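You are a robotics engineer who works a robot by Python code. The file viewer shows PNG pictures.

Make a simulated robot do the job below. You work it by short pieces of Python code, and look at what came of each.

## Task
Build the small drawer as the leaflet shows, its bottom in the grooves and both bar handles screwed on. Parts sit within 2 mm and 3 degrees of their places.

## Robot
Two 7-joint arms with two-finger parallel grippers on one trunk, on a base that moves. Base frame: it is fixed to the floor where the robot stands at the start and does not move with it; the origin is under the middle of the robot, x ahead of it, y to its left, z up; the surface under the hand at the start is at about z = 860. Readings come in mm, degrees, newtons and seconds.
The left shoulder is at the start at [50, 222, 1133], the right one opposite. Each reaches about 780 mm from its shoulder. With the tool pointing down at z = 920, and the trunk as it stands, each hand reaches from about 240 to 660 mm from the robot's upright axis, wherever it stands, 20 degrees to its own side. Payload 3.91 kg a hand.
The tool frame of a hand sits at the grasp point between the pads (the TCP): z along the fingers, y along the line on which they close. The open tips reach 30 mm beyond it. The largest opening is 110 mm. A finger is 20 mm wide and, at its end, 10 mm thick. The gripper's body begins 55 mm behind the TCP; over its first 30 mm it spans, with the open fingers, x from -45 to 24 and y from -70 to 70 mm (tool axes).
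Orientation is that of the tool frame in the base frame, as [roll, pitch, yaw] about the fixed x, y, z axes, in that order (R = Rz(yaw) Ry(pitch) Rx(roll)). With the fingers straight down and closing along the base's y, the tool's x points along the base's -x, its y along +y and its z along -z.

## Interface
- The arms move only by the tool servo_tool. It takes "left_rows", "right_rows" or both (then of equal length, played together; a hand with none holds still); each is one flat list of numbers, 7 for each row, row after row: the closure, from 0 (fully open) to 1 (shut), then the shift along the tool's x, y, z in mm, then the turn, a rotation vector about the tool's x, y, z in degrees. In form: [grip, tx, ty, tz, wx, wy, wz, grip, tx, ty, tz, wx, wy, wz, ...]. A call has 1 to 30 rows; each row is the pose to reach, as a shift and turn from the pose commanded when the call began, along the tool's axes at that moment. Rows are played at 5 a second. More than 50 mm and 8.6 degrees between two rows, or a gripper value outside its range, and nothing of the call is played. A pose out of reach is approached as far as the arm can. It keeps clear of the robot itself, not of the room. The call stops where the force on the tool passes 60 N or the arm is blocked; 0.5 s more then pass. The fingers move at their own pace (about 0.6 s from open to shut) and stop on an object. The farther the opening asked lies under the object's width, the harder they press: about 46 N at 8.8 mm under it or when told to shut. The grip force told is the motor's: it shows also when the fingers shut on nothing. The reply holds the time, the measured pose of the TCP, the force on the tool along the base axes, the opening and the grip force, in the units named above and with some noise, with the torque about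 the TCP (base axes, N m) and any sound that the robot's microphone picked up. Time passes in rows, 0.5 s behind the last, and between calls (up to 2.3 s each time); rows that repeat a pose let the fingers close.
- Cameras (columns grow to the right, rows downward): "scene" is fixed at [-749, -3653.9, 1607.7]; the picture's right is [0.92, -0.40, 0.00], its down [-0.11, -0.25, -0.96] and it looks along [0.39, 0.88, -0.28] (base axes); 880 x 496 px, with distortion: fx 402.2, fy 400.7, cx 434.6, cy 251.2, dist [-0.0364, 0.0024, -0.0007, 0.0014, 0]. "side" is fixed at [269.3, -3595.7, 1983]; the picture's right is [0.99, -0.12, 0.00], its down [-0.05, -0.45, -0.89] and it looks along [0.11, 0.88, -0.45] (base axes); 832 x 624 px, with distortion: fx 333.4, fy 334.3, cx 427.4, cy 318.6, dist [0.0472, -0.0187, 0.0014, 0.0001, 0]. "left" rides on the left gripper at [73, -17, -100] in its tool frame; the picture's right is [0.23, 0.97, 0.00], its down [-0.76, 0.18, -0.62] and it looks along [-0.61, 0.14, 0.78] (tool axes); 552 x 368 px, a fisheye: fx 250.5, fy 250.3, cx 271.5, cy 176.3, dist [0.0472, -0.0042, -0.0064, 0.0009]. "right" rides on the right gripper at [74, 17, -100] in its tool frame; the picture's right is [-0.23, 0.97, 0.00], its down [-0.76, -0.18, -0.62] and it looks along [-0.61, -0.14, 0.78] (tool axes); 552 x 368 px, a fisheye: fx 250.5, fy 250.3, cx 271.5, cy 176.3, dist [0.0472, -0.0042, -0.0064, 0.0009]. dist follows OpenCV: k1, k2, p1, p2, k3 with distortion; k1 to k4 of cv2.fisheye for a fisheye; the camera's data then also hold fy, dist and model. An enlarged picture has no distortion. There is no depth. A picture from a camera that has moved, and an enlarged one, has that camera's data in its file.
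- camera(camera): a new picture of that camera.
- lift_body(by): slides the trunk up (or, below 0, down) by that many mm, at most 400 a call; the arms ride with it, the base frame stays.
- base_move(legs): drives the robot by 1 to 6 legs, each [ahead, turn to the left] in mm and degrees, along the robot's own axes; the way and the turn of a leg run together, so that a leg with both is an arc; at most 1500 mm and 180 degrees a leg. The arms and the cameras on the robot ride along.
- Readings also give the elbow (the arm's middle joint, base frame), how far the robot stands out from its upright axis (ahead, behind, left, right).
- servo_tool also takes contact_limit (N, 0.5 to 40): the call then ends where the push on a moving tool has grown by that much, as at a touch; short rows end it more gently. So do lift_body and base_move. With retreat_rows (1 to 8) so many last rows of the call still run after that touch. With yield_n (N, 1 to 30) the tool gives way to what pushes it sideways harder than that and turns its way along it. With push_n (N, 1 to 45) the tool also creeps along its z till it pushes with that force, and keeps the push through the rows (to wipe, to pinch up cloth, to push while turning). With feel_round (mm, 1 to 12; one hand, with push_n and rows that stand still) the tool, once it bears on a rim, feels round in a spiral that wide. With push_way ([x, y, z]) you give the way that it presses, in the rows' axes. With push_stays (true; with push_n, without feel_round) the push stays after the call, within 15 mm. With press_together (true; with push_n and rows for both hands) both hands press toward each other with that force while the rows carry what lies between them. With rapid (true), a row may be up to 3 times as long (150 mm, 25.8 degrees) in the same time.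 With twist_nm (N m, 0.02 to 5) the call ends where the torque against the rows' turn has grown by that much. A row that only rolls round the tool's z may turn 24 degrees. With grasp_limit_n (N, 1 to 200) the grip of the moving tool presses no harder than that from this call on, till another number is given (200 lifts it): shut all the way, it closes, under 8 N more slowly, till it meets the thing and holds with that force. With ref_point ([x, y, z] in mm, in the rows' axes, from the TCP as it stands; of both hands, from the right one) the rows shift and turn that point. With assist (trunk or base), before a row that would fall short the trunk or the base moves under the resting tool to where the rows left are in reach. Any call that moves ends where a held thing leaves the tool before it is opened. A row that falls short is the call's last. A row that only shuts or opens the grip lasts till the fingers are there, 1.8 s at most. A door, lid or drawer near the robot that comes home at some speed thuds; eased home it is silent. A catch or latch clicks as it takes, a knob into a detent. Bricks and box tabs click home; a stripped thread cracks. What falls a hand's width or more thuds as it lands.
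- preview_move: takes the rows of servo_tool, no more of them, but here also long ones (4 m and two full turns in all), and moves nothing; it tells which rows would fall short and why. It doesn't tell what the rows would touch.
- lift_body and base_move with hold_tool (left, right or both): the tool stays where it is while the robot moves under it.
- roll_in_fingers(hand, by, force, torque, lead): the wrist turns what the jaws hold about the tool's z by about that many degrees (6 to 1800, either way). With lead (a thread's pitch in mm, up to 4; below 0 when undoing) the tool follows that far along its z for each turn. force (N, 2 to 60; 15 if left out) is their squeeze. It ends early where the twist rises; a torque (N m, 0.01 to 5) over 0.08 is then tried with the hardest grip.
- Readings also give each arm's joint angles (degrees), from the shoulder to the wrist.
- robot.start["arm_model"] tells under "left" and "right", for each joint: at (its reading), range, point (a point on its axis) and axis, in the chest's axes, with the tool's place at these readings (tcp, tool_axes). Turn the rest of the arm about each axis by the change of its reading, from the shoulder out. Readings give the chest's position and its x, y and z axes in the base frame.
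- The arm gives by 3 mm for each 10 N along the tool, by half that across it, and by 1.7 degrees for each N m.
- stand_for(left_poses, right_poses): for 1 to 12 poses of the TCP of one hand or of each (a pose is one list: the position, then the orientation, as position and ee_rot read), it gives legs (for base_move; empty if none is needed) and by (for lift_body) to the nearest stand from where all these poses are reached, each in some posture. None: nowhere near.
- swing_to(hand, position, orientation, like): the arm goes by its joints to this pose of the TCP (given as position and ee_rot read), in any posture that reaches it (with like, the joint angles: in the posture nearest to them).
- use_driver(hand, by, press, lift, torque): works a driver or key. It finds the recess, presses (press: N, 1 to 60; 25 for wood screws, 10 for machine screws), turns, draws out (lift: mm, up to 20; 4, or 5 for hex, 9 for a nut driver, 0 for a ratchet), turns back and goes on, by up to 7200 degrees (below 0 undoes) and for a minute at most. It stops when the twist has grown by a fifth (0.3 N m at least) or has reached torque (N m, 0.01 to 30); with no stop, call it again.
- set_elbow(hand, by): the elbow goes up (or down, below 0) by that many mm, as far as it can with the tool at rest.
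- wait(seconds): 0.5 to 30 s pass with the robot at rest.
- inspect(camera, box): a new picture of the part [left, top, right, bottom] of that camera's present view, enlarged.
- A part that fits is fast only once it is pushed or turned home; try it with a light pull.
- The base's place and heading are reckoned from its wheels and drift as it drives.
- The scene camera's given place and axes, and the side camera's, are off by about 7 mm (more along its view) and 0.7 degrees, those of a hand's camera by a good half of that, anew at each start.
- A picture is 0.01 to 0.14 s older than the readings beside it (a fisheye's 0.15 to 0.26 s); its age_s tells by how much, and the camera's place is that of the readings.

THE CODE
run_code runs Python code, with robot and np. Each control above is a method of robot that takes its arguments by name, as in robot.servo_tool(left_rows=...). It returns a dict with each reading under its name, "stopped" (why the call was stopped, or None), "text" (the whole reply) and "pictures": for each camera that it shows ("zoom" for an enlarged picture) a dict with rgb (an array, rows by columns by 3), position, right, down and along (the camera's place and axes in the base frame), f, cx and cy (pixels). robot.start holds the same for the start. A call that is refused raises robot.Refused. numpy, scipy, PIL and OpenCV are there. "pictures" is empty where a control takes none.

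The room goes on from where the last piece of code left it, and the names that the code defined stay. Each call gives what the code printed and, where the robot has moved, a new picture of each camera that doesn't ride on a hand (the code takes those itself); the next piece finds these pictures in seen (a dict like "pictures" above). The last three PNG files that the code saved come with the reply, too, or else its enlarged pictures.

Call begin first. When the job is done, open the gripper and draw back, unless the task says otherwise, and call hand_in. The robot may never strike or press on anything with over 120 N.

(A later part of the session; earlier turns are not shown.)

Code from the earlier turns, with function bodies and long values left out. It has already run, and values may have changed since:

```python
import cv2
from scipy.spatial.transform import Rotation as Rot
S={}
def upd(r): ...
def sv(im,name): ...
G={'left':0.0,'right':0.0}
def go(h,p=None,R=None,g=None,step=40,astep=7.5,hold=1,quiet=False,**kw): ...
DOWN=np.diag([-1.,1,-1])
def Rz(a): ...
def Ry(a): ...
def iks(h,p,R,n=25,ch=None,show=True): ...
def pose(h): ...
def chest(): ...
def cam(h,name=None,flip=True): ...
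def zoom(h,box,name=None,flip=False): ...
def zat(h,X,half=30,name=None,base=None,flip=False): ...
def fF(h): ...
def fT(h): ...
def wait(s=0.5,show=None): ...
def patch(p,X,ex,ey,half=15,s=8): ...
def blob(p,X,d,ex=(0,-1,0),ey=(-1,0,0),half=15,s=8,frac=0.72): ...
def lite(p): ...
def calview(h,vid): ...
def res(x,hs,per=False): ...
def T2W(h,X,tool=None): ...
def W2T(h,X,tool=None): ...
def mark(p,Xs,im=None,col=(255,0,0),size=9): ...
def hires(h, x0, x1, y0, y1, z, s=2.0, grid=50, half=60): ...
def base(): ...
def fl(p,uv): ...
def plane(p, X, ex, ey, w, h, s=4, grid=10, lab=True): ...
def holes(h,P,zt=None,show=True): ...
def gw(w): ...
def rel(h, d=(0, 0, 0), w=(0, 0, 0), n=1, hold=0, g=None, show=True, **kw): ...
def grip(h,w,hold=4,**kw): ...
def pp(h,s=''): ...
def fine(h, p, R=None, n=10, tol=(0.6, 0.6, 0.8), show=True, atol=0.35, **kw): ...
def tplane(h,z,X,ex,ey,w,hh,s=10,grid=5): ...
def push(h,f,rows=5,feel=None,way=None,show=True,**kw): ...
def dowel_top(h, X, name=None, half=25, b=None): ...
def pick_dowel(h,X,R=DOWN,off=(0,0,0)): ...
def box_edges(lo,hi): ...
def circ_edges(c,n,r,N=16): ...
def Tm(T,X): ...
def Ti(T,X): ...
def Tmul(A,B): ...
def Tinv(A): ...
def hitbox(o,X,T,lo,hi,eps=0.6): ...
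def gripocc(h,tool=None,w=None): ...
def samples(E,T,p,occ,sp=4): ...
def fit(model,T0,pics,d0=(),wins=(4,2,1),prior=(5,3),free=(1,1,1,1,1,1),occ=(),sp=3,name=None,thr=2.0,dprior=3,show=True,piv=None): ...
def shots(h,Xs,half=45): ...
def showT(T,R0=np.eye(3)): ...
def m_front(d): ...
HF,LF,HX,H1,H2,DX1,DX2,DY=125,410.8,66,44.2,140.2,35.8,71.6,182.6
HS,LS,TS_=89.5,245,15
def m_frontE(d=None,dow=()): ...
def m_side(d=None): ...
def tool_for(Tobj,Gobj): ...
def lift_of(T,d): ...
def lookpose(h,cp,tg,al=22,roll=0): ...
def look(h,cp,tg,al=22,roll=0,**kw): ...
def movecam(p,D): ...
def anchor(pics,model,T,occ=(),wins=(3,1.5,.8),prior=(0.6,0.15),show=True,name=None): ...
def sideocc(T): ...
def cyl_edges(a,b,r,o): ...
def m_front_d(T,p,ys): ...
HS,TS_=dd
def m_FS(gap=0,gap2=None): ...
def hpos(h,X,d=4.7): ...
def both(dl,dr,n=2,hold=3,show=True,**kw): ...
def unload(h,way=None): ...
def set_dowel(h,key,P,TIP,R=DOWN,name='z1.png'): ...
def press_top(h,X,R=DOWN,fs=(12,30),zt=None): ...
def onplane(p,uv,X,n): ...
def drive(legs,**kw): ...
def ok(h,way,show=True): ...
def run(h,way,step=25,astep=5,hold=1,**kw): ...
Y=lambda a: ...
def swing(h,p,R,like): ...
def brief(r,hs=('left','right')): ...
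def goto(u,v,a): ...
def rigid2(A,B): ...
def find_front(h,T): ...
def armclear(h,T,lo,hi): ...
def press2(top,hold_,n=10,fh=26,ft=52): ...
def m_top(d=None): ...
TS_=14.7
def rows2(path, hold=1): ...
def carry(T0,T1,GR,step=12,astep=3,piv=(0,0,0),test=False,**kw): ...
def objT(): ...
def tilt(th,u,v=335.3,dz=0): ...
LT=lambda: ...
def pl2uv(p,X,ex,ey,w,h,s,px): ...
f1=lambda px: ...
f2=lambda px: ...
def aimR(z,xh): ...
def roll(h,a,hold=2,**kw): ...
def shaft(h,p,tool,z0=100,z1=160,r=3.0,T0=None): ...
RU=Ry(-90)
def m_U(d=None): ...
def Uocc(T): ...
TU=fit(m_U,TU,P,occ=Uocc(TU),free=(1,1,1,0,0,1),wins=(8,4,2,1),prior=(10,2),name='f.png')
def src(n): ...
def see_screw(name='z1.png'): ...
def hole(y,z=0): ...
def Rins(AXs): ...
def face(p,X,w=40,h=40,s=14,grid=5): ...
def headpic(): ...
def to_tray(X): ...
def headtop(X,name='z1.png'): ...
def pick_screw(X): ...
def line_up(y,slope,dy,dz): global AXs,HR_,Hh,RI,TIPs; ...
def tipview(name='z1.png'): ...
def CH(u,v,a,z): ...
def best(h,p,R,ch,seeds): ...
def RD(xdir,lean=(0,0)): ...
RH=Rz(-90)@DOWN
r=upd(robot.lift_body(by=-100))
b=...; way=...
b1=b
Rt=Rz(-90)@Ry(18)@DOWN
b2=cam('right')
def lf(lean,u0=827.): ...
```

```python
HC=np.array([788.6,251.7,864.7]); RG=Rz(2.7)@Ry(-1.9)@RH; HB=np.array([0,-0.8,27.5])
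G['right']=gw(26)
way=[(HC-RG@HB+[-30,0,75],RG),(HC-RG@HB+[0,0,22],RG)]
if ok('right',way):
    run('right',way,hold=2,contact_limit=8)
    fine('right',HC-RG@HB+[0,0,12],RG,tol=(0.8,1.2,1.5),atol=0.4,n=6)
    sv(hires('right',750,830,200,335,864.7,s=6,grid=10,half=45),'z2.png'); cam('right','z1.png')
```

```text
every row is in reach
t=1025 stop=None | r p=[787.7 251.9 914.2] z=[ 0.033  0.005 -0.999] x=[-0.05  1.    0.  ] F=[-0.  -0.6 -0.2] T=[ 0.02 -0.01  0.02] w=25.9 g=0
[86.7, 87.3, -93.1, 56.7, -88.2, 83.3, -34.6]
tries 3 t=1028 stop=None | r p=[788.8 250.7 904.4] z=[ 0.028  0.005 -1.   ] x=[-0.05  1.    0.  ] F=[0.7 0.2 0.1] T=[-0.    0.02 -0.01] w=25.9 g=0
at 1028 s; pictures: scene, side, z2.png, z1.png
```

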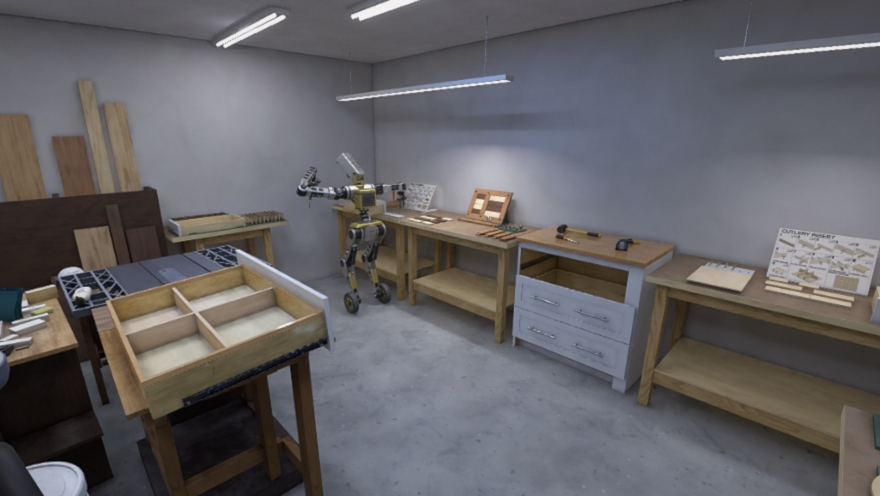

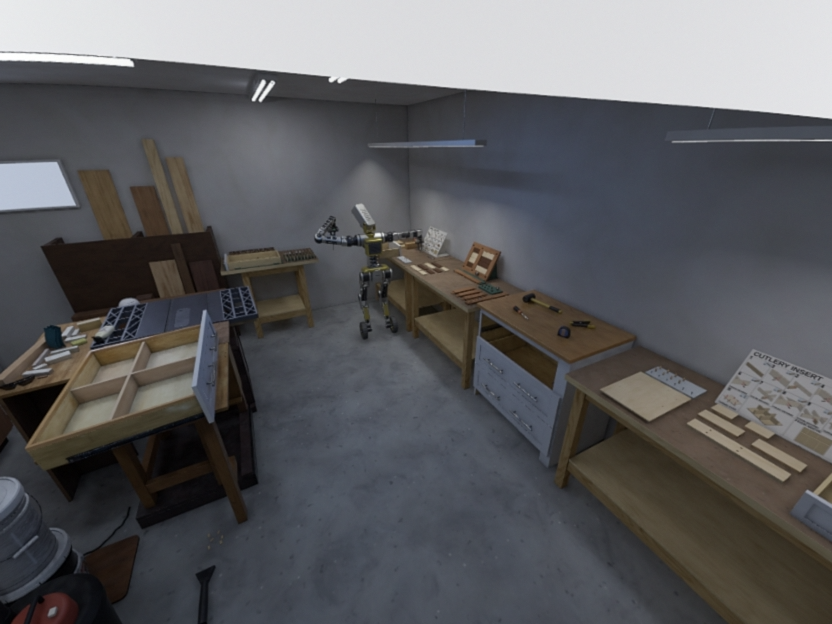

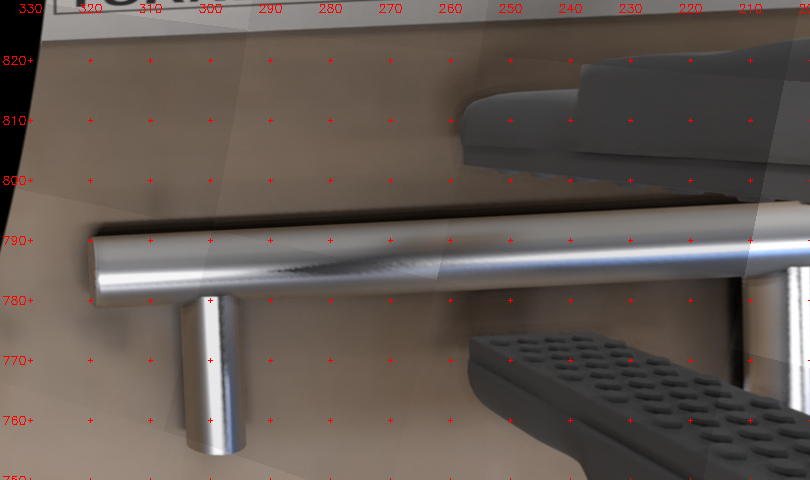

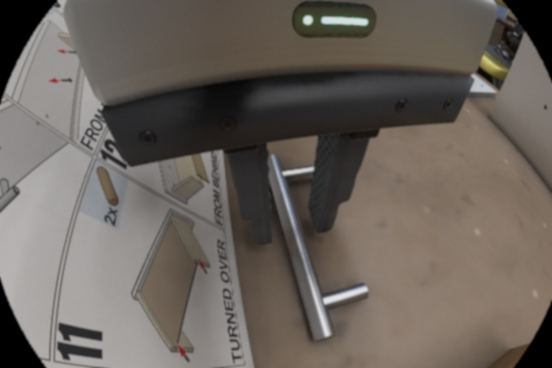

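```python
rel('right',(-0.6,0.8,-16),n=8,contact_limit=3)
rel('right',(0,0,1.3),hold=2)
grip('right',0)
GH=pose('right')
rel('right',(-15,0,30),n=4); rel('right',(-50,0,40),n=3,hold=2)
b=cam('right','z1.png')
```

```text
t=1030 stop= 8 (right hand): the force on the tool changed by as much as was asked | r p=[787.5 253.3 890.8] z=[ 0.028  0.005 -1.   ] x=[-0.05  1.    0.  ] F=[-0.1 -0.7  0. ] T=[-0.01  0.01 -0.02] w=25.9 g=0
t=1031 stop=None | r p=[787.8 252.7 891.5] z=[ 0.028  0.003 -1.   ] x=[-0.05  1.    0.  ] F=[ 0.1  0.3 -0.7] T=[-0.    0.02  0.01] w=25.9 g=0
t=1032 stop=None | r p=[787.8 252.7 891.5] z=[ 0.028  0.003 -1.   ] x=[-0.05  1.    0.  ] F=[ 0.1 -0.4  0.4] T=[-0.   -0.01 -0.02] w=10.8 g=46
t=1033 stop=None | r p=[772.7 251.7 920.7] z=[ 0.028  0.003 -1.   ] x=[-0.05  1.    0.  ] F=[ 0.6 -0.3 -1.4] T=[-0.03 -0.01 -0.01] w=10.8 g=46
t=1034 stop=None | r p=[723.4 251.3 961. ] z=[ 0.028  0.003 -1.   ] x=[-0.05  1.    0.  ] F=[ 0.2  0.2 -1.5] T=[-0.01  0.   -0.04] w=10.8 g=46
at 1034 s; pictures: scene, side, z1.png
```

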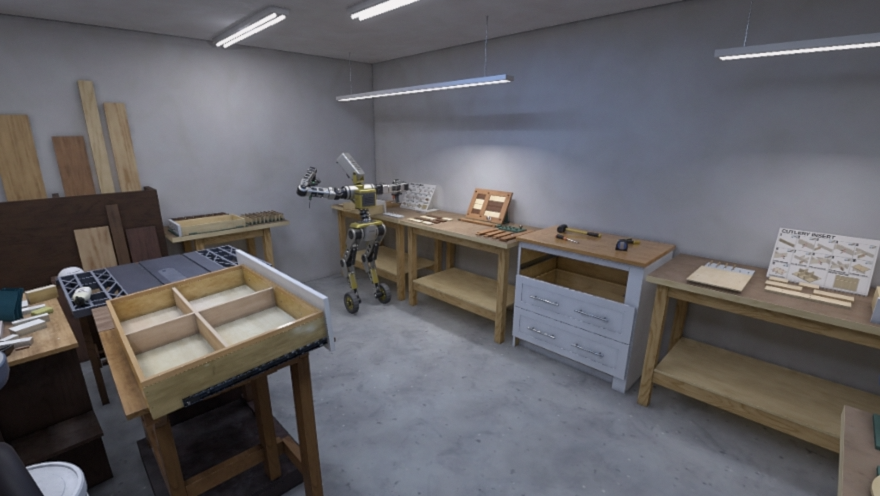

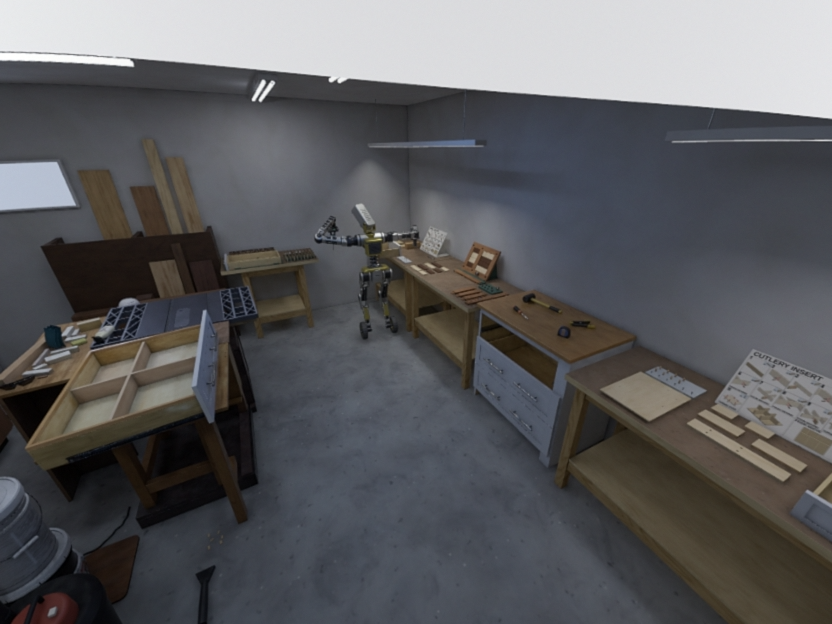

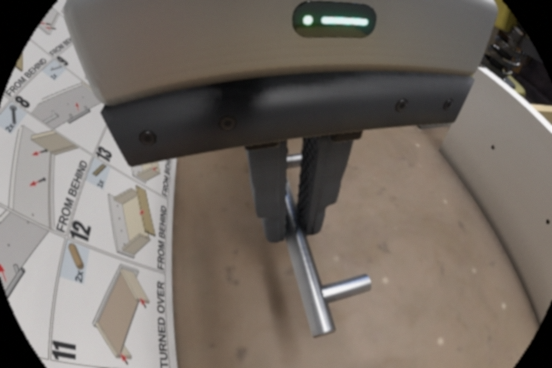

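```python
THp=(HC+Rz(2.7)@Ry(-1.9)@np.array([-30,0,0.]),Rz(2.7)@Ry(-1.9)@RU)
GHD=Tmul(Tinv(GH),THp); print(np.round(GHD[0],1),np.round(GHD[1],3))
go('right',(640,330,1010),RH,quiet=True)
drive([(-85,0)])
go('right',(600,330,1010),Rz(-90)@Ry(10)@DOWN,hold=3)
b=cam('right'); sv(mark(b,[hole(y,-18) for y in(-H2,-H1,H1,H2)]+[Tm(TU,(HF,-LF/2,-18)),Tm(TU,(0,-LF/2,-18))])[::-1,::-1].copy(),'z1.png')
sv(plane(b,hole(-60,-18),TU[1][:,1],(0,0,-1),340,150,3,10),'z2.png')
```

```text
[ -1. -30.  27.] [[ 0.    1.    0.  ]
 [-0.01  0.   -1.  ]
 [-1.    0.    0.01]]
t=1037 stop=None | l p=[-242.8  179.5 1140.3] z=[-0.053  0.248 -0.967] x=[ 0.18 -0.95 -0.25] F=[-0.9 -0.2 -0.9] T=[-0.02  0.01 -0.01] w=26.8 g=46 | r p=[ 638.7  245.2 1013.8] z=[-0.002 -0.002 -1.   ] x=[-0.  1. -0.] F=[ 0.2 -0.5 -0.4] T=[ 0.06 -0.02  0.04] w=10.8 g=46
base [  93.28 -138.13   88.8 ] out [498.0, 293.0, 576.0, 595.0]
t=1039 stop=None | r p=[ 601.   331.  1009.3] z=[-0.003  0.175 -0.984] x=[0.   0.98 0.18] F=[ 1.3  0.6 -1.3] T=[-0.02  0.02  0.  ] w=10.8 g=46
at 1039 s; pictures: scene, side, z1.png, z2.png
```

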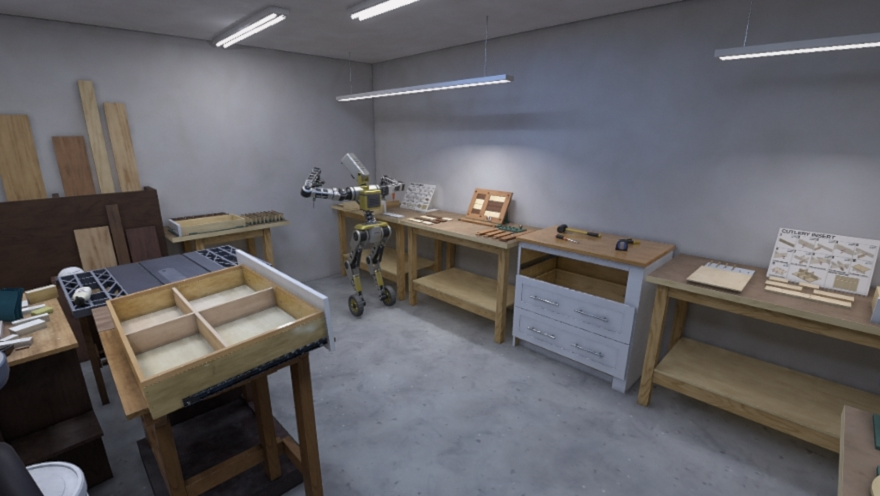

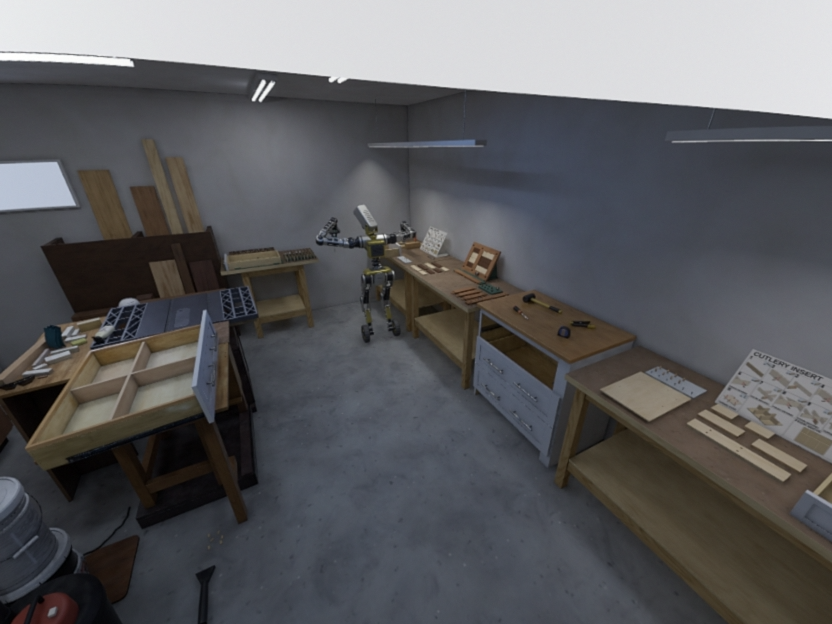

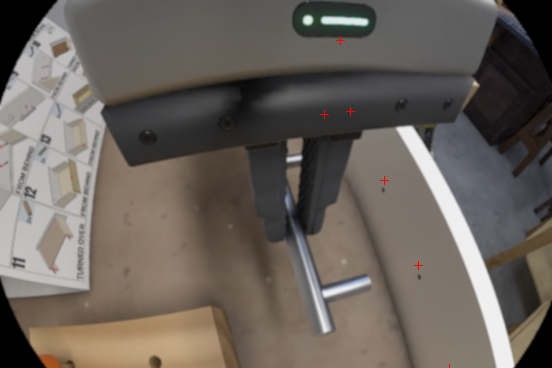

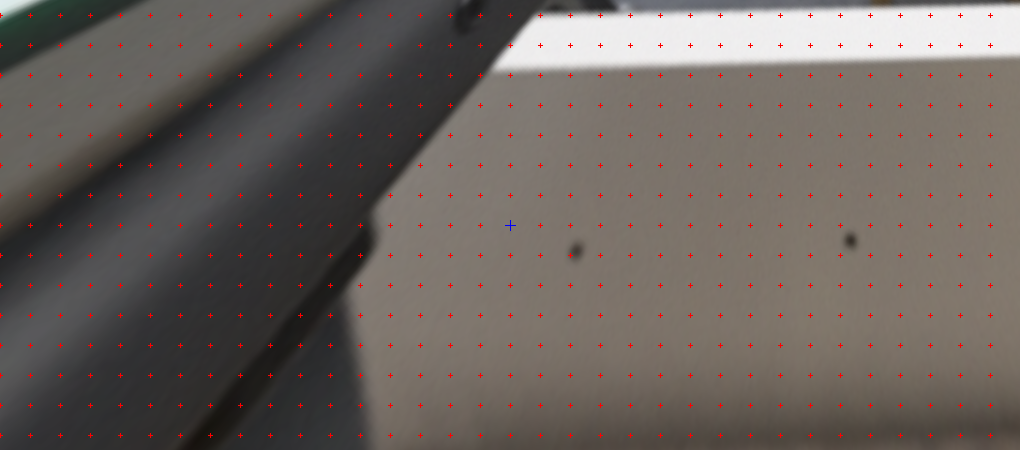

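```python
def m_out(d=None):
    E=[e for e in box_edges((0,-LF/2,-18),(HF,LF/2,0)) if not(e[0][0]==0 and e[1][0]==0)]
    for y in(-H2,-H1,H1,H2): E+=circ_edges((HX,y,-18),(0,0,-1),2.35,10)*3
    for y in(-DY,DY): E+=[e for e in box_edges((0,y-TS_/2,0),(HS,y+TS_/2,LS)) if e[0][0]>1 and e[1][0]>1]
    return E
def hocc(): 
    T=Tmul(pose('right'),GHD); return [(T,(-7,-70,-37),(7,70,-23)),(T,(-6,42,-30),(6,54,1)),(T,(-6,-54,-30),(6,-42,1))]
def oshots(Xs,half=45):
    o=shots('right',Xs,half)
    for z in o: z['occ']=z['occ']+hocc()
    return o
PO=oshots([hole(-H1,-18)+[0,0,15],hole(H1,-18)+[0,0,15],hole(H1,-18)+[0,0,55]],50)
go('right',(590,235,1005),Rz(-90)@Ry(10)@DOWN,hold=3,quiet=True)
PO+=oshots([hole(-H2,-18)+[0,0,15],hole(-H1,-18)+[0,0,15],hole(-H1,-18)+[0,0,55]],50)
T0=(TU[0]+[4,8,0],Rz(-1)@TU[1])
T1=fit(m_out,T0,PO,wins=(8,4,2,1),prior=(10,3),occ=Uocc(T0),name='z1.png',free=(1,1,1,0,0,1)); showT(T1,RU)
```

```text
fit n=416 med=0.26 in0.4=71% dx [ 1.04 -0.42 -0.66] dw [0.  0.  2.9] dims []
T [476.92 345.69 858.44] [0.   0.   0.94]
at 1040 s; pictures: scene, side, z1.png
```

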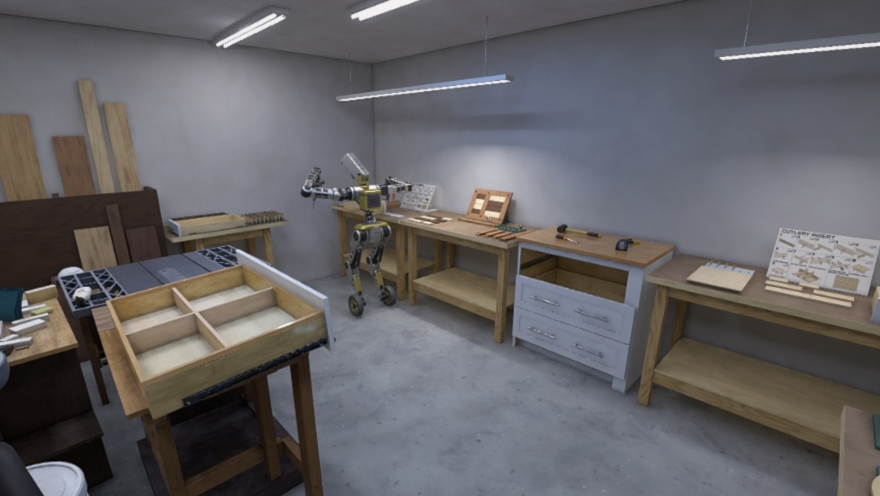

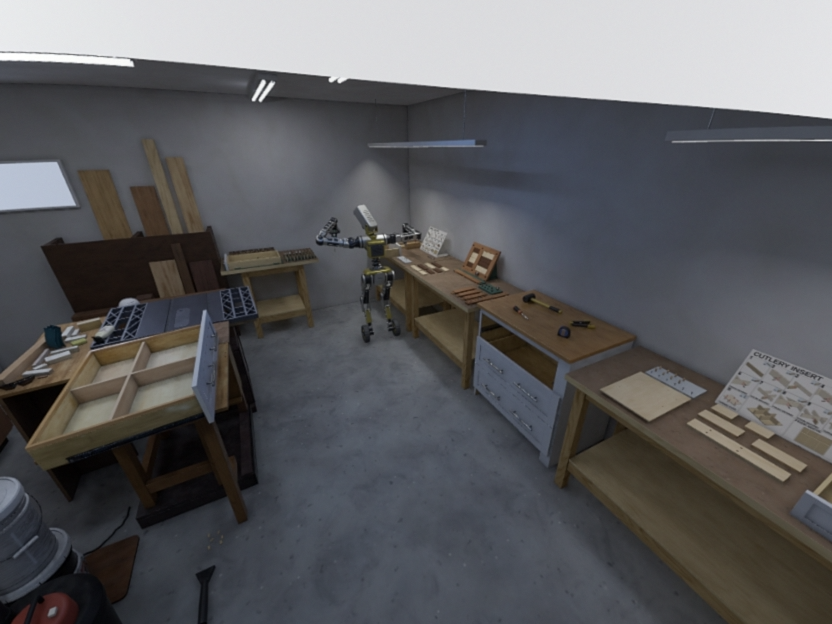

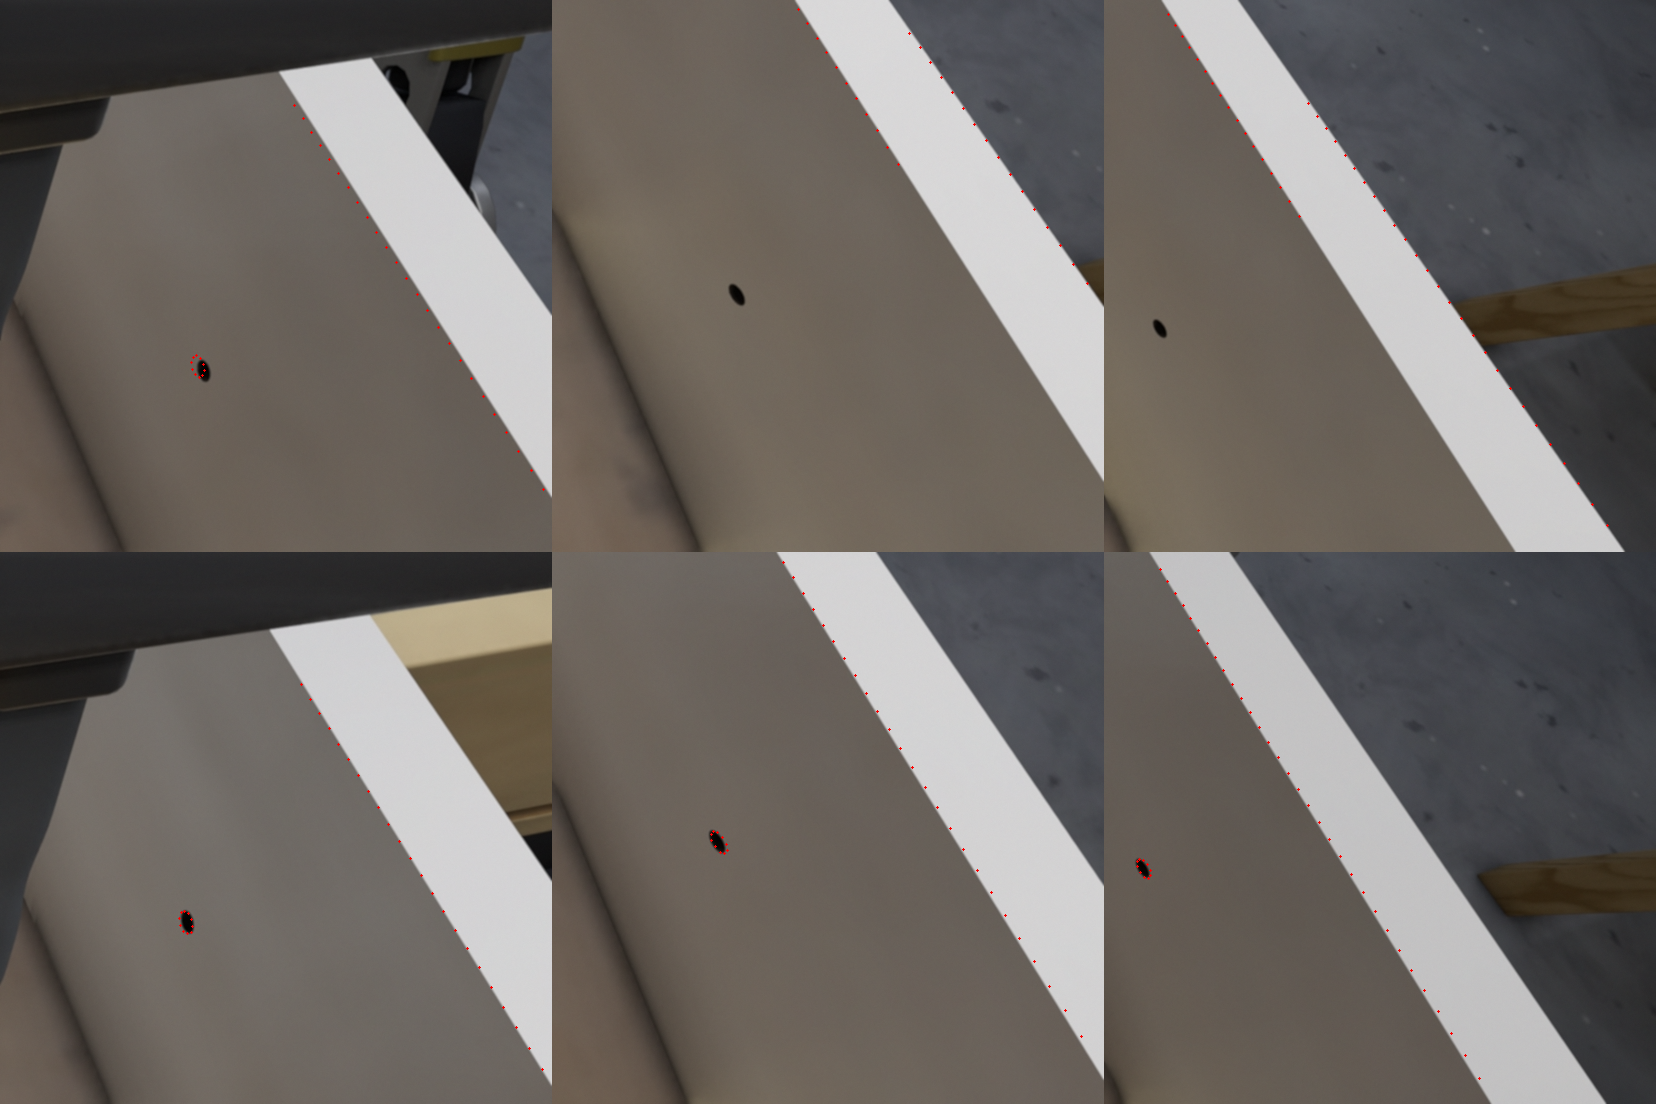

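```python
T1=fit(m_out,T1,PO,wins=(3,2,1),prior=(10,3),occ=Uocc(T1),free=(1,1,1,0,0,1)); showT(T1,RU)
for P_ in (PO[:3],PO[3:]): showT(fit(m_out,T1,P_,wins=(2,1),prior=(3,1),occ=Uocc(T1),free=(1,1,1,0,0,1)),RU)
TU=T1; N=-TU[1][:,2]; YU=TU[1][:,1]
def hpose(yc,d=(0,0,0)): return tool_for((hole(yc,-18)+d[0]*N+d[1]*YU+[0,0,d[2]],TU[1]),GHD)
YC1=-(H1+H2)/2
way=[hpose(YC1,(40,-12,30)),hpose(YC1,(8,-12,0))]
if ok('right',way):
    run('right',way,hold=3)
    z=zat('right',hole(-H1,-18)+N*10-YU*6,45); z['tool']=pose('right')
    sv(np.hstack([z['rgb'][::-1,::-1],cv2.resize(plane(z,hole(-H1,-18),YU,(0,0,-1),50,50,11,5),(552,552))]),'z1.png'); cam('right','z2.png')
```

```text
fit n=487 med=0.25 in0.4=70% dx [0.07 0.54 0.14] dw [0.   0.   0.02] dims []
T [477.   346.23 858.58] [0.   0.   0.97]
fit n=213 med=0.01 in0.4=100% dx [-0.55  0.36 -0.14] dw [ 0.    0.   -0.49] dims []
T [476.44 346.59 858.45] [0.   0.   0.48]
fit n=246 med=0.02 in0.4=100% dx [ 0.42 -0.61 -0.4 ] dw [ 0.    0.   -0.41] dims []
T [477.42 345.62 858.19] [0.   0.   0.56]
every row is in reach
t=1042 stop=None | r p=[536.7 244.6 950.5] z=[-0.003 -0.    -1.   ] x=[-0.02  1.    0.  ] F=[-0.2 -0.8 -1.9] T=[ 0.01 -0.   -0.02] w=10.8 g=46
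[81.3, 80.7, -78.6, 100.4, -90.7, 92.9, 17.5]
at 1042 s; pictures: scene, side, z1.png, z2.png
```

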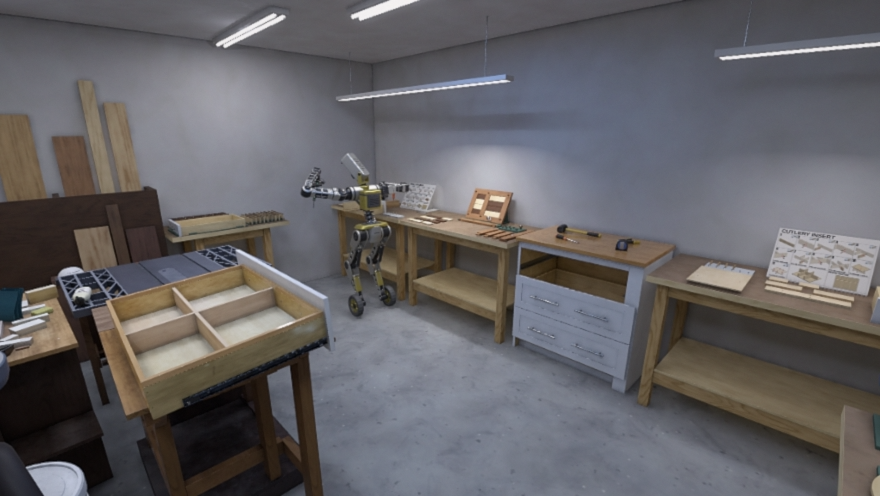

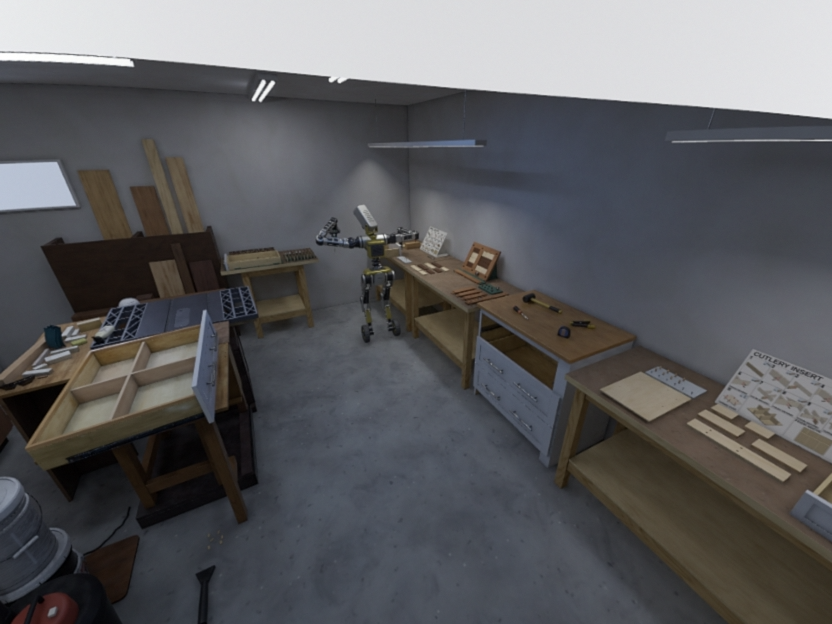

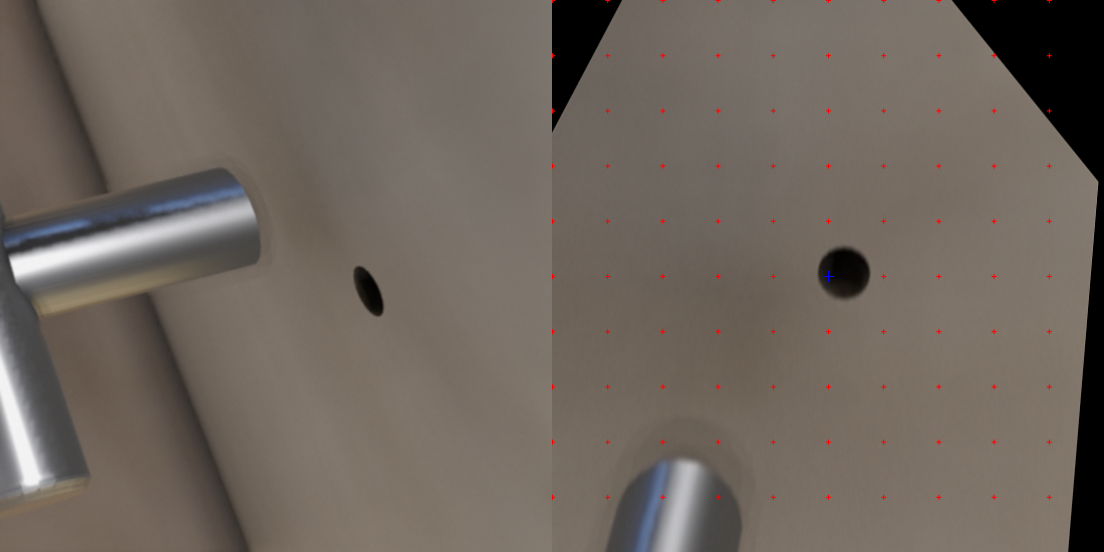

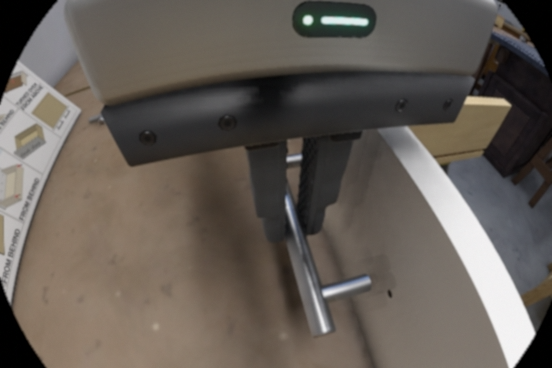

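```python
def m_handle_for(o):
    def m(d=None):
        E=cyl_edges((0,-68,-30),(0,41,-30),6,o)+cyl_edges((0,55,-30),(0,67,-30),6,o)
        for y in(-48,48):
            E+=cyl_edges((0,y,-23),(0,y,-0.5),5,o)
            c=np.array([0,y,0.]); w=(o-c)/np.linalg.norm(o-c); a0=np.arctan2(w[1],w[0]); P=[c+5*np.array([np.cos(t),np.sin(t),0]) for t in a0+np.radians(np.linspace(-75,75,9))]
            E+=[(P[i],P[i+1],w,w) for i in range(8)]*2
        return E
    return m
def hshots():
    T=Tmul(pose('right'),GHD); b=cam('right'); out=[]
    for X,hf in ((Tm(T,(0,48,-14)),42),(Tm(T,(0,5,-30)),42),(Tm(T,(0,-48,-18)),30)):
        z=zat('right',X,hf,base=b); z['occ']=gripocc('right'); out.append(z)
    return out
def fit_handle(name=None):
    T=Tmul(pose('right'),GHD); P_=hshots(); o=Ti(T,P_[0]['position'])
    T2=fit(m_handle_for(o),T,P_,wins=(2,1,0.6),prior=(1.5,1.0),sp=1.5,name=name,thr=1.5); return Tmul(Tinv(pose('right')),T2)
def fit_front(name=None,free=(1,1,1,1,1,1),y=-H1,ys=-DY):
    P_=oshots([hole(y,-18)+[0,0,5],hole(y,-18)+[0,0,59]-YU*10,hole(y,-18)+[0,0,59]+YU*20,Tm(TU,(HS,ys,120))],48)
    return fit(m_out,TU,P_,wins=(3,1.5,0.8),prior=(3,0.4),occ=Uocc(TU),name=name,free=free,piv=P_[0]['position'])
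def relerr(Tf,yc,Gh=None):
    Th=Tmul(pose('right'),Gh or GHD); o=[]
    for s in(48,-48):
        e=Ti(Tf,Tm(Th,(0,s,0)))-np.array([HX,yc+s,-18]); o.append(np.array([-e[2],e[1],e[0]]))
    w=np.degrees(Rot.from_matrix(Th[1]@Tf[1].T).as_rotvec())
    print('near post (gap,v,z)',np.round(o[0],2),'far post',np.round(o[1],2),'turn',np.round(w,2)); return o,w
Gn=fit_handle('z1.png'); print(np.round(Gn[0],2),np.round(GHD[0],2),np.round(np.degrees(Rot.from_matrix(Gn[1]@GHD[1].T).as_rotvec()),2))
Tf=fit_front('z2.png'); showT(Tf,RU); relerr(Tf,YC1,Gn); relerr(TU,YC1,Gn)
```

```text
fit n=81 med=0.04 in0.4=94% dx [-1.31 -2.08 -1.08] dw [ 0.03  0.63 -0.05] dims []
[ -3.07 -31.37  28.05] [ -1.02 -30.03  26.96] [0.63 0.04 0.05]
fit n=111 med=0.01 in0.4=100% dx [-0.74  1.   -0.42] dw [-0.02 -0.18 -0.37] dims []
T [477.02 347.66 857.9 ] [-0.02 -0.18  0.6 ]
near post (gap,v,z) [  9.25 -14.77  -1.51] far post [  9.5  -14.77  -1.44] turn [-0.05  0.71  0.15]
near post (gap,v,z) [  8.71 -13.48  -2.08] far post [  8.35 -13.48  -1.97] turn [-0.08  0.53 -0.22]
at 1042 s; pictures: z1.png, z2.png
```

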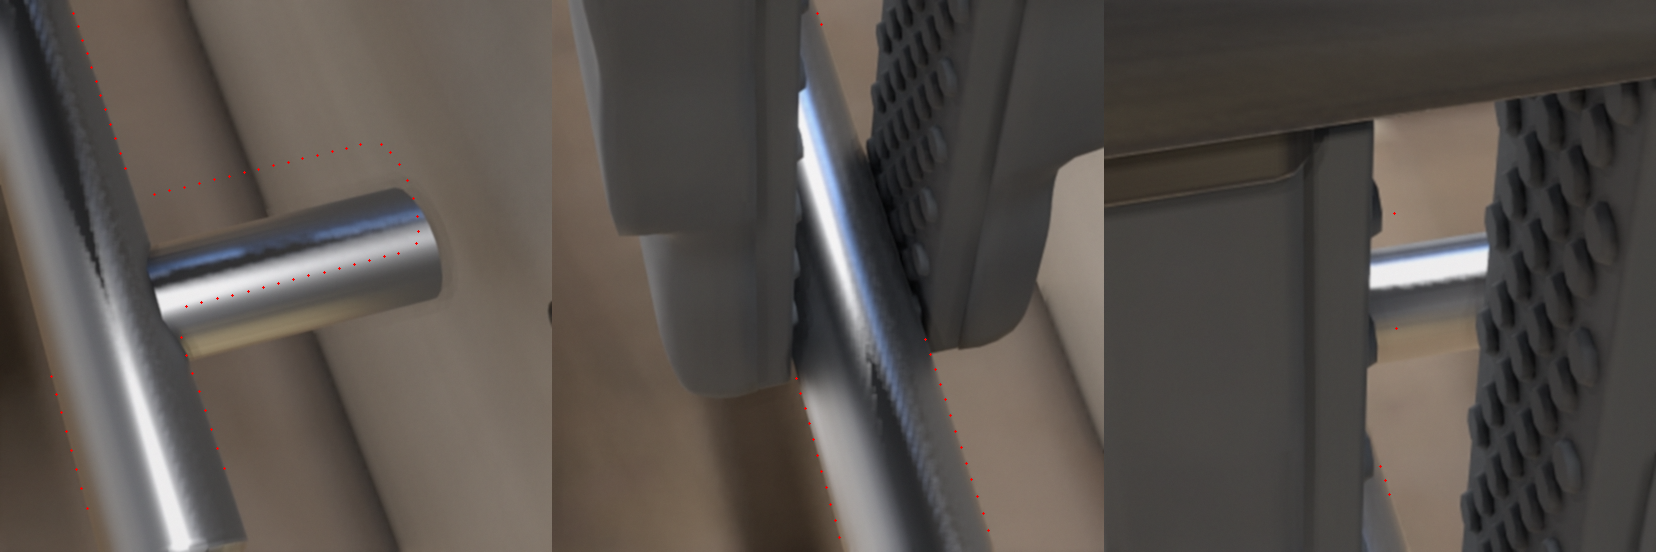

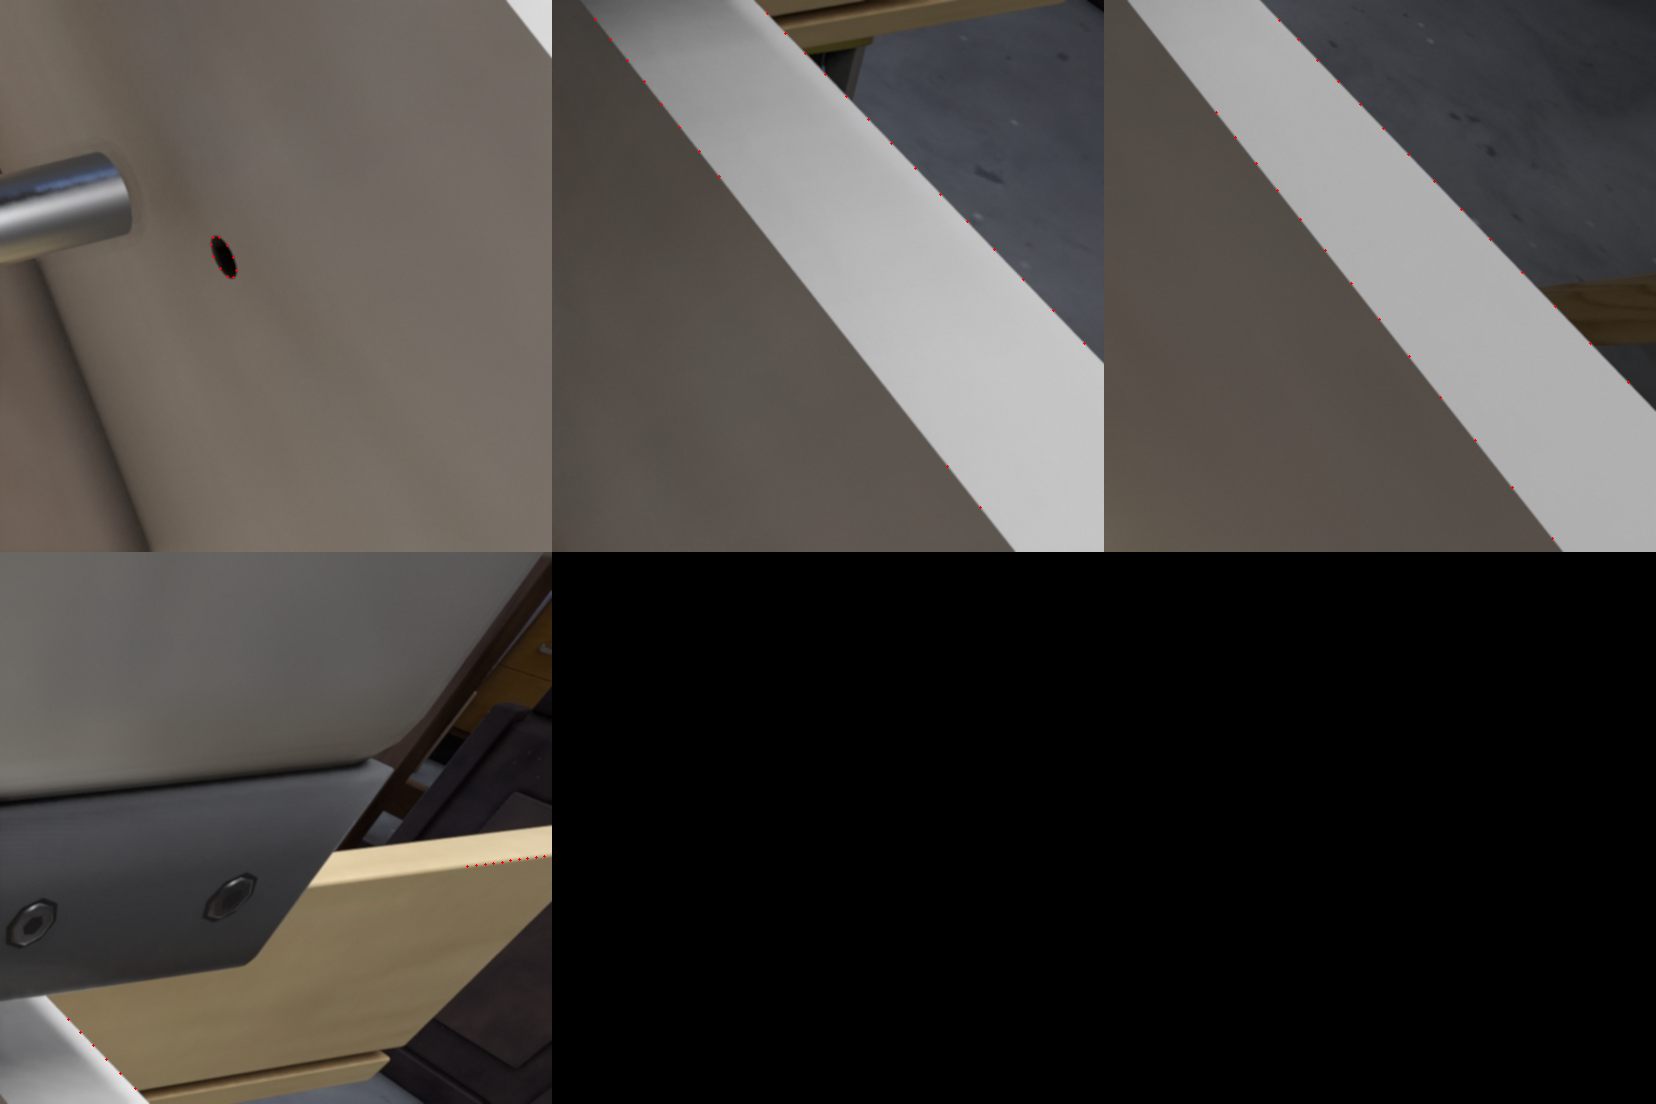

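```python
P_=hshots(); T=Tmul(pose('right'),GHD)
ims=[plane(P_[0],Tm(T,(0,48,-15)),T[1][:,1],-T[1][:,2],40,56,12,2),plane(P_[2],Tm(T,(0,-48,-15)),T[1][:,1],-T[1][:,2],40,56,12,2)]
sv(np.hstack(ims),'z1.png')
```

```text
at 1042 s; pictures: z1.png
```

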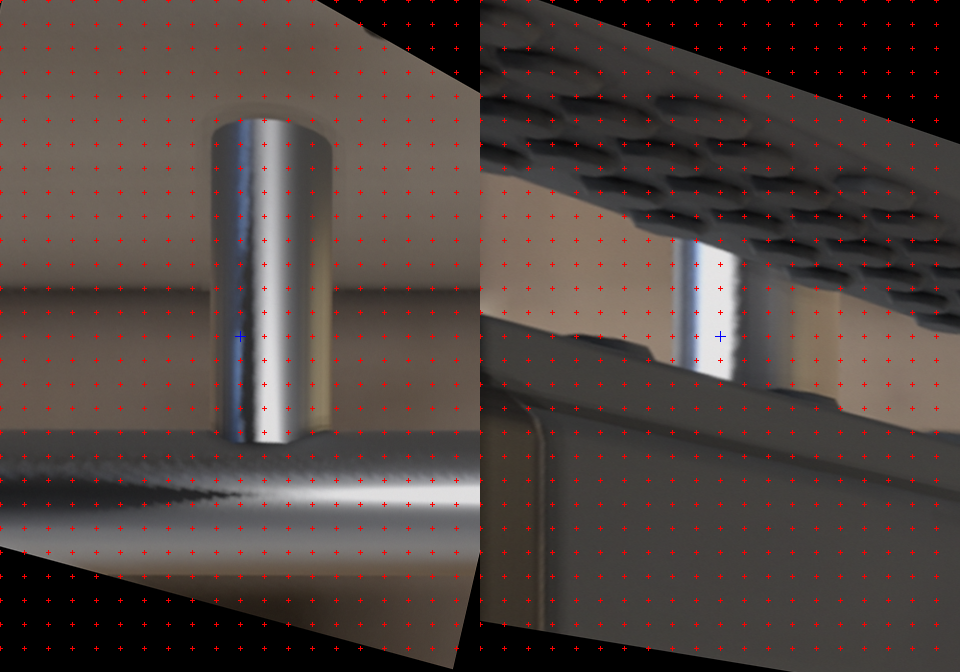

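```python
GHD=Tmul(GHD,(np.array([0,2.7,1.05]),np.eye(3)))
def fit_handle(name=None):
    T=Tmul(pose('right'),GHD); P_=hshots(); o=Ti(T,P_[0]['position'])
    for z in P_: z['occ']=[(pose('right'),(-11,4.5,-60),(11,26,32.5)),(pose('right'),(-11,-26,-60),(11,-6.5,32.5)),gripocc('right')[2]]
    T2=fit(m_handle_for(o),T,P_,wins=(0.5,0.35),prior=(1.0,0.7),sp=1.0,name=name,thr=0.7); return Tmul(Tinv(pose('right')),T2)
Gn=fit_handle('z1.png'); print(np.round(Gn[0],2),np.round(GHD[0],2),np.round(np.degrees(Rot.from_matrix(Gn[1]@GHD[1].T).as_rotvec()),2))
relerr(Tf,YC1,Gn); relerr(Tf,YC1,GHD)
```

```text
fit n=187 med=0.06 in0.4=99% dx [-0.14 -0.28 -0.77] dw [-0.14  0.28  0.03] dims []
[  1.41 -31.22  27.74] [  1.69 -31.08  26.98] [ 0.28 -0.13 -0.03]
near post (gap,v,z) [  9.3  -10.29  -1.34] far post [  9.7  -10.29  -0.99] turn [-0.21  0.36  0.23]
near post (gap,v,z) [  9.48 -10.01  -0.46] far post [  9.82 -10.01  -0.33] turn [-0.08  0.08  0.2 ]
at 1042 s; pictures: z1.png
```

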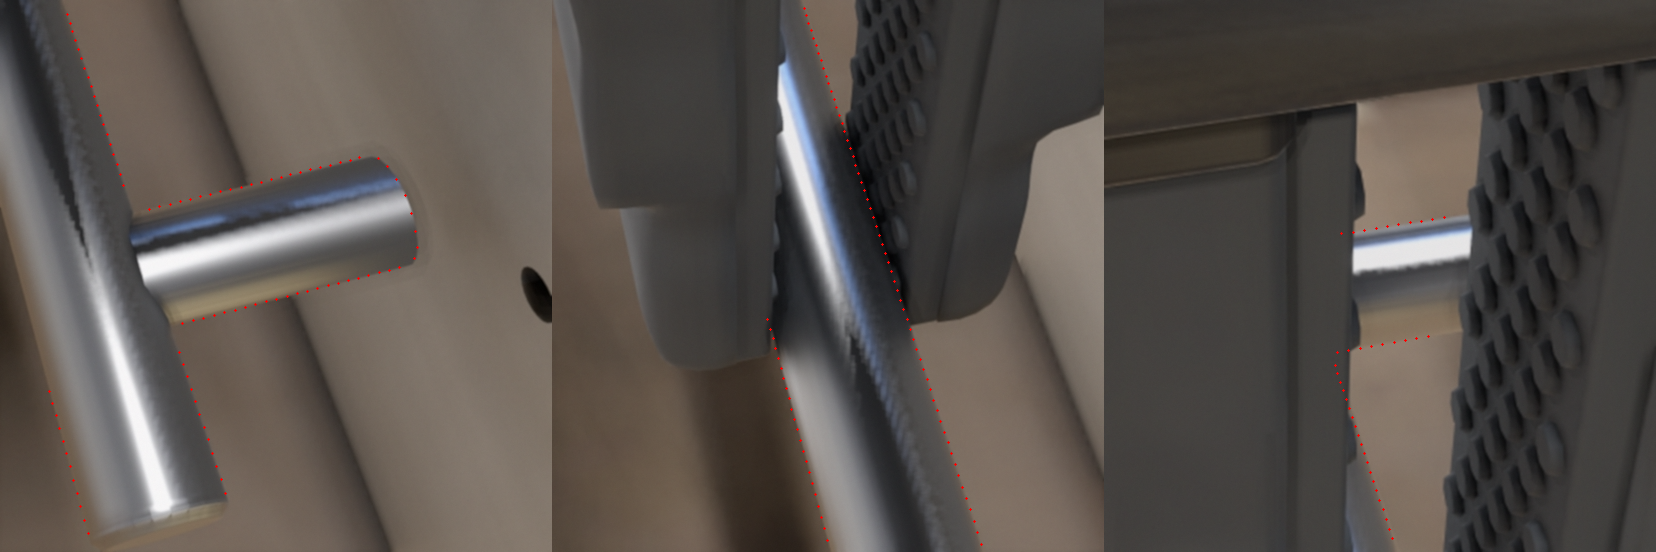

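```python
GHD=((Gn[0]+GHD[0])/2,Gn[1])
TU=(Tf[0],Rz(0.6)@RU); TU=(TU[0]+(Tm(Tf,(HX,-H1,-18))-Tm(TU,(HX,-H1,-18))),TU[1]); N=-TU[1][:,2]; YU=TU[1][:,1]; showT(TU,RU)
DT=np.array([0,1.1,170.5])
print(S['left_joint angles'],chest())
for nm,y,xd in (('inner up',-H1,(0,0,1)),('inner -v',-H1,(0,-1,0)),('inner +v',-H1,(0,1,0)),('outer -v',-H2,(0,-1,0))):
    R=RD(xd); print(nm); iks('left',hole(y)-N*20-R@DT,R,n=14)
```

```text
T [476.81 347.69 857.97] [0.  0.  0.6]
[137.6, 81.1, -96.7, 124.2, 107.0, -110.7, 56.5] (array([  93.36, -141.14, 1132.1 ]), array([[ 0.02, -1.  ,  0.  ],
       [ 1.  ,  0.02,  0.  ],
       [-0.  ,  0.  ,  1.  ]]))
inner up
   left [  59.   10.  -85.   73.  -10.   25. -112.] margin 33 elbow [-154.  168.  979.]
   left [  78.    7. -114.   73. -129.  -33.   30.] margin 30 elbow [-138.  203. 1061.]
   left [ 42.   4. -58.  73. -60.  36. -82.] margin 27 elbow [-128.  120.  917.]
   left [ 42.   4. -58.  73. 120. -36.  98.] margin 27 elbow [-128.  119.  916.]
inner -v
   left [  78.    7. -114.   74. -129.  -32.  -61.] margin 30 elbow [-139.  203. 1061.]
   left [ 41.   4. -57.  74. 118. -37.   9.] margin 27 elbow [-126.  117.  914.]
   left [  34.   -2.  -44.   74.  -78.   46. -166.] margin 6 elbow [-99.  90. 893.]
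inner +v
   left [  68.    9. -100.   73.   23.   26.  -44.] margin 32 elbow [-152.  188. 1018.]
   left [ 51.   8. -73.  73. -34.  28.  -6.] margin 31 elbow [-148.  148.  949.]
   left [  78.    6. -115.   73. -128.  -33.  119.] margin 29 elbow [-137.  203. 1062.]
   left [ 41.   4. -58.  73. -60.  36.   8.] margin 27 elbow [-128.  118.  916.]
   left [  33.   -3.  -43.   73.  101.  -47. -166.] margin 6 elbow [-96.  87. 892.]
outer -v
   left [ 57.  16. -92.  96.  20.   9. 127.] margin 39 elbow [-184.  158.  971.]
   left [  67.   14. -104.   96. -116.  -16.  -89.] margin 37 elbow [-177.  182. 1011.]
   left [ 34.  11. -65.  96. 102. -24.  26.] margin 34 elbow [-163.   85.  891.]
   left [  29.    9.  -60.   96.  -85.   29. -153.] margin 19 elbow [-152.   68.  878.]
at 1042 s; pictures: none, as the robot has not moved
```

```python
RDi=RD((0,-1,0))
pre=hole(-H1)-N*65-RDi@DT
pl,Rl=pose('left')
Rm=aimR((0.5,0.15,-0.85),(0,-1,0))
way=[((-130,260,1080),Rm),((40,300,980),aimR((0.95,0,-0.3),(0,-1,0))),(pre-N*90,RDi),(pre,RDi)]
if ok('left',way):
    run('left',way,hold=1); wait(0.5,('right',))
    cam('left','z1.png',flip=False); zoom('side',[340,215,420,285],'z2.png'); print(chest()[0],S['left_elbow'])
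```

```text
every row is in reach
t=1050 stop=None | l p=[241.5 302.2 925.1] z=[ 1.     0.012 -0.002] x=[ 0.01 -1.    0.  ] F=[ 0.9  0.7 -1.8] T=[0.   0.04 0.  ] w=26.8 g=46
[46.3, 15.0, -66.6, 80.1, 136.7, -32.2, 0.7]
t=1050 stop=None | r p=[536.7 244.6 950.4] z=[-0.004  0.002 -1.   ] x=[-0.01  1.    0.  ] F=[-0.8  0.5 -0.5] T=[ 0.02 -0.02  0.03] w=10.8 g=46
[  94.44 -141.96 1133.1 ] [-216.8, 59.5, 934.5]
at 1050 s; pictures: scene, side, z1.png, z2.png
```

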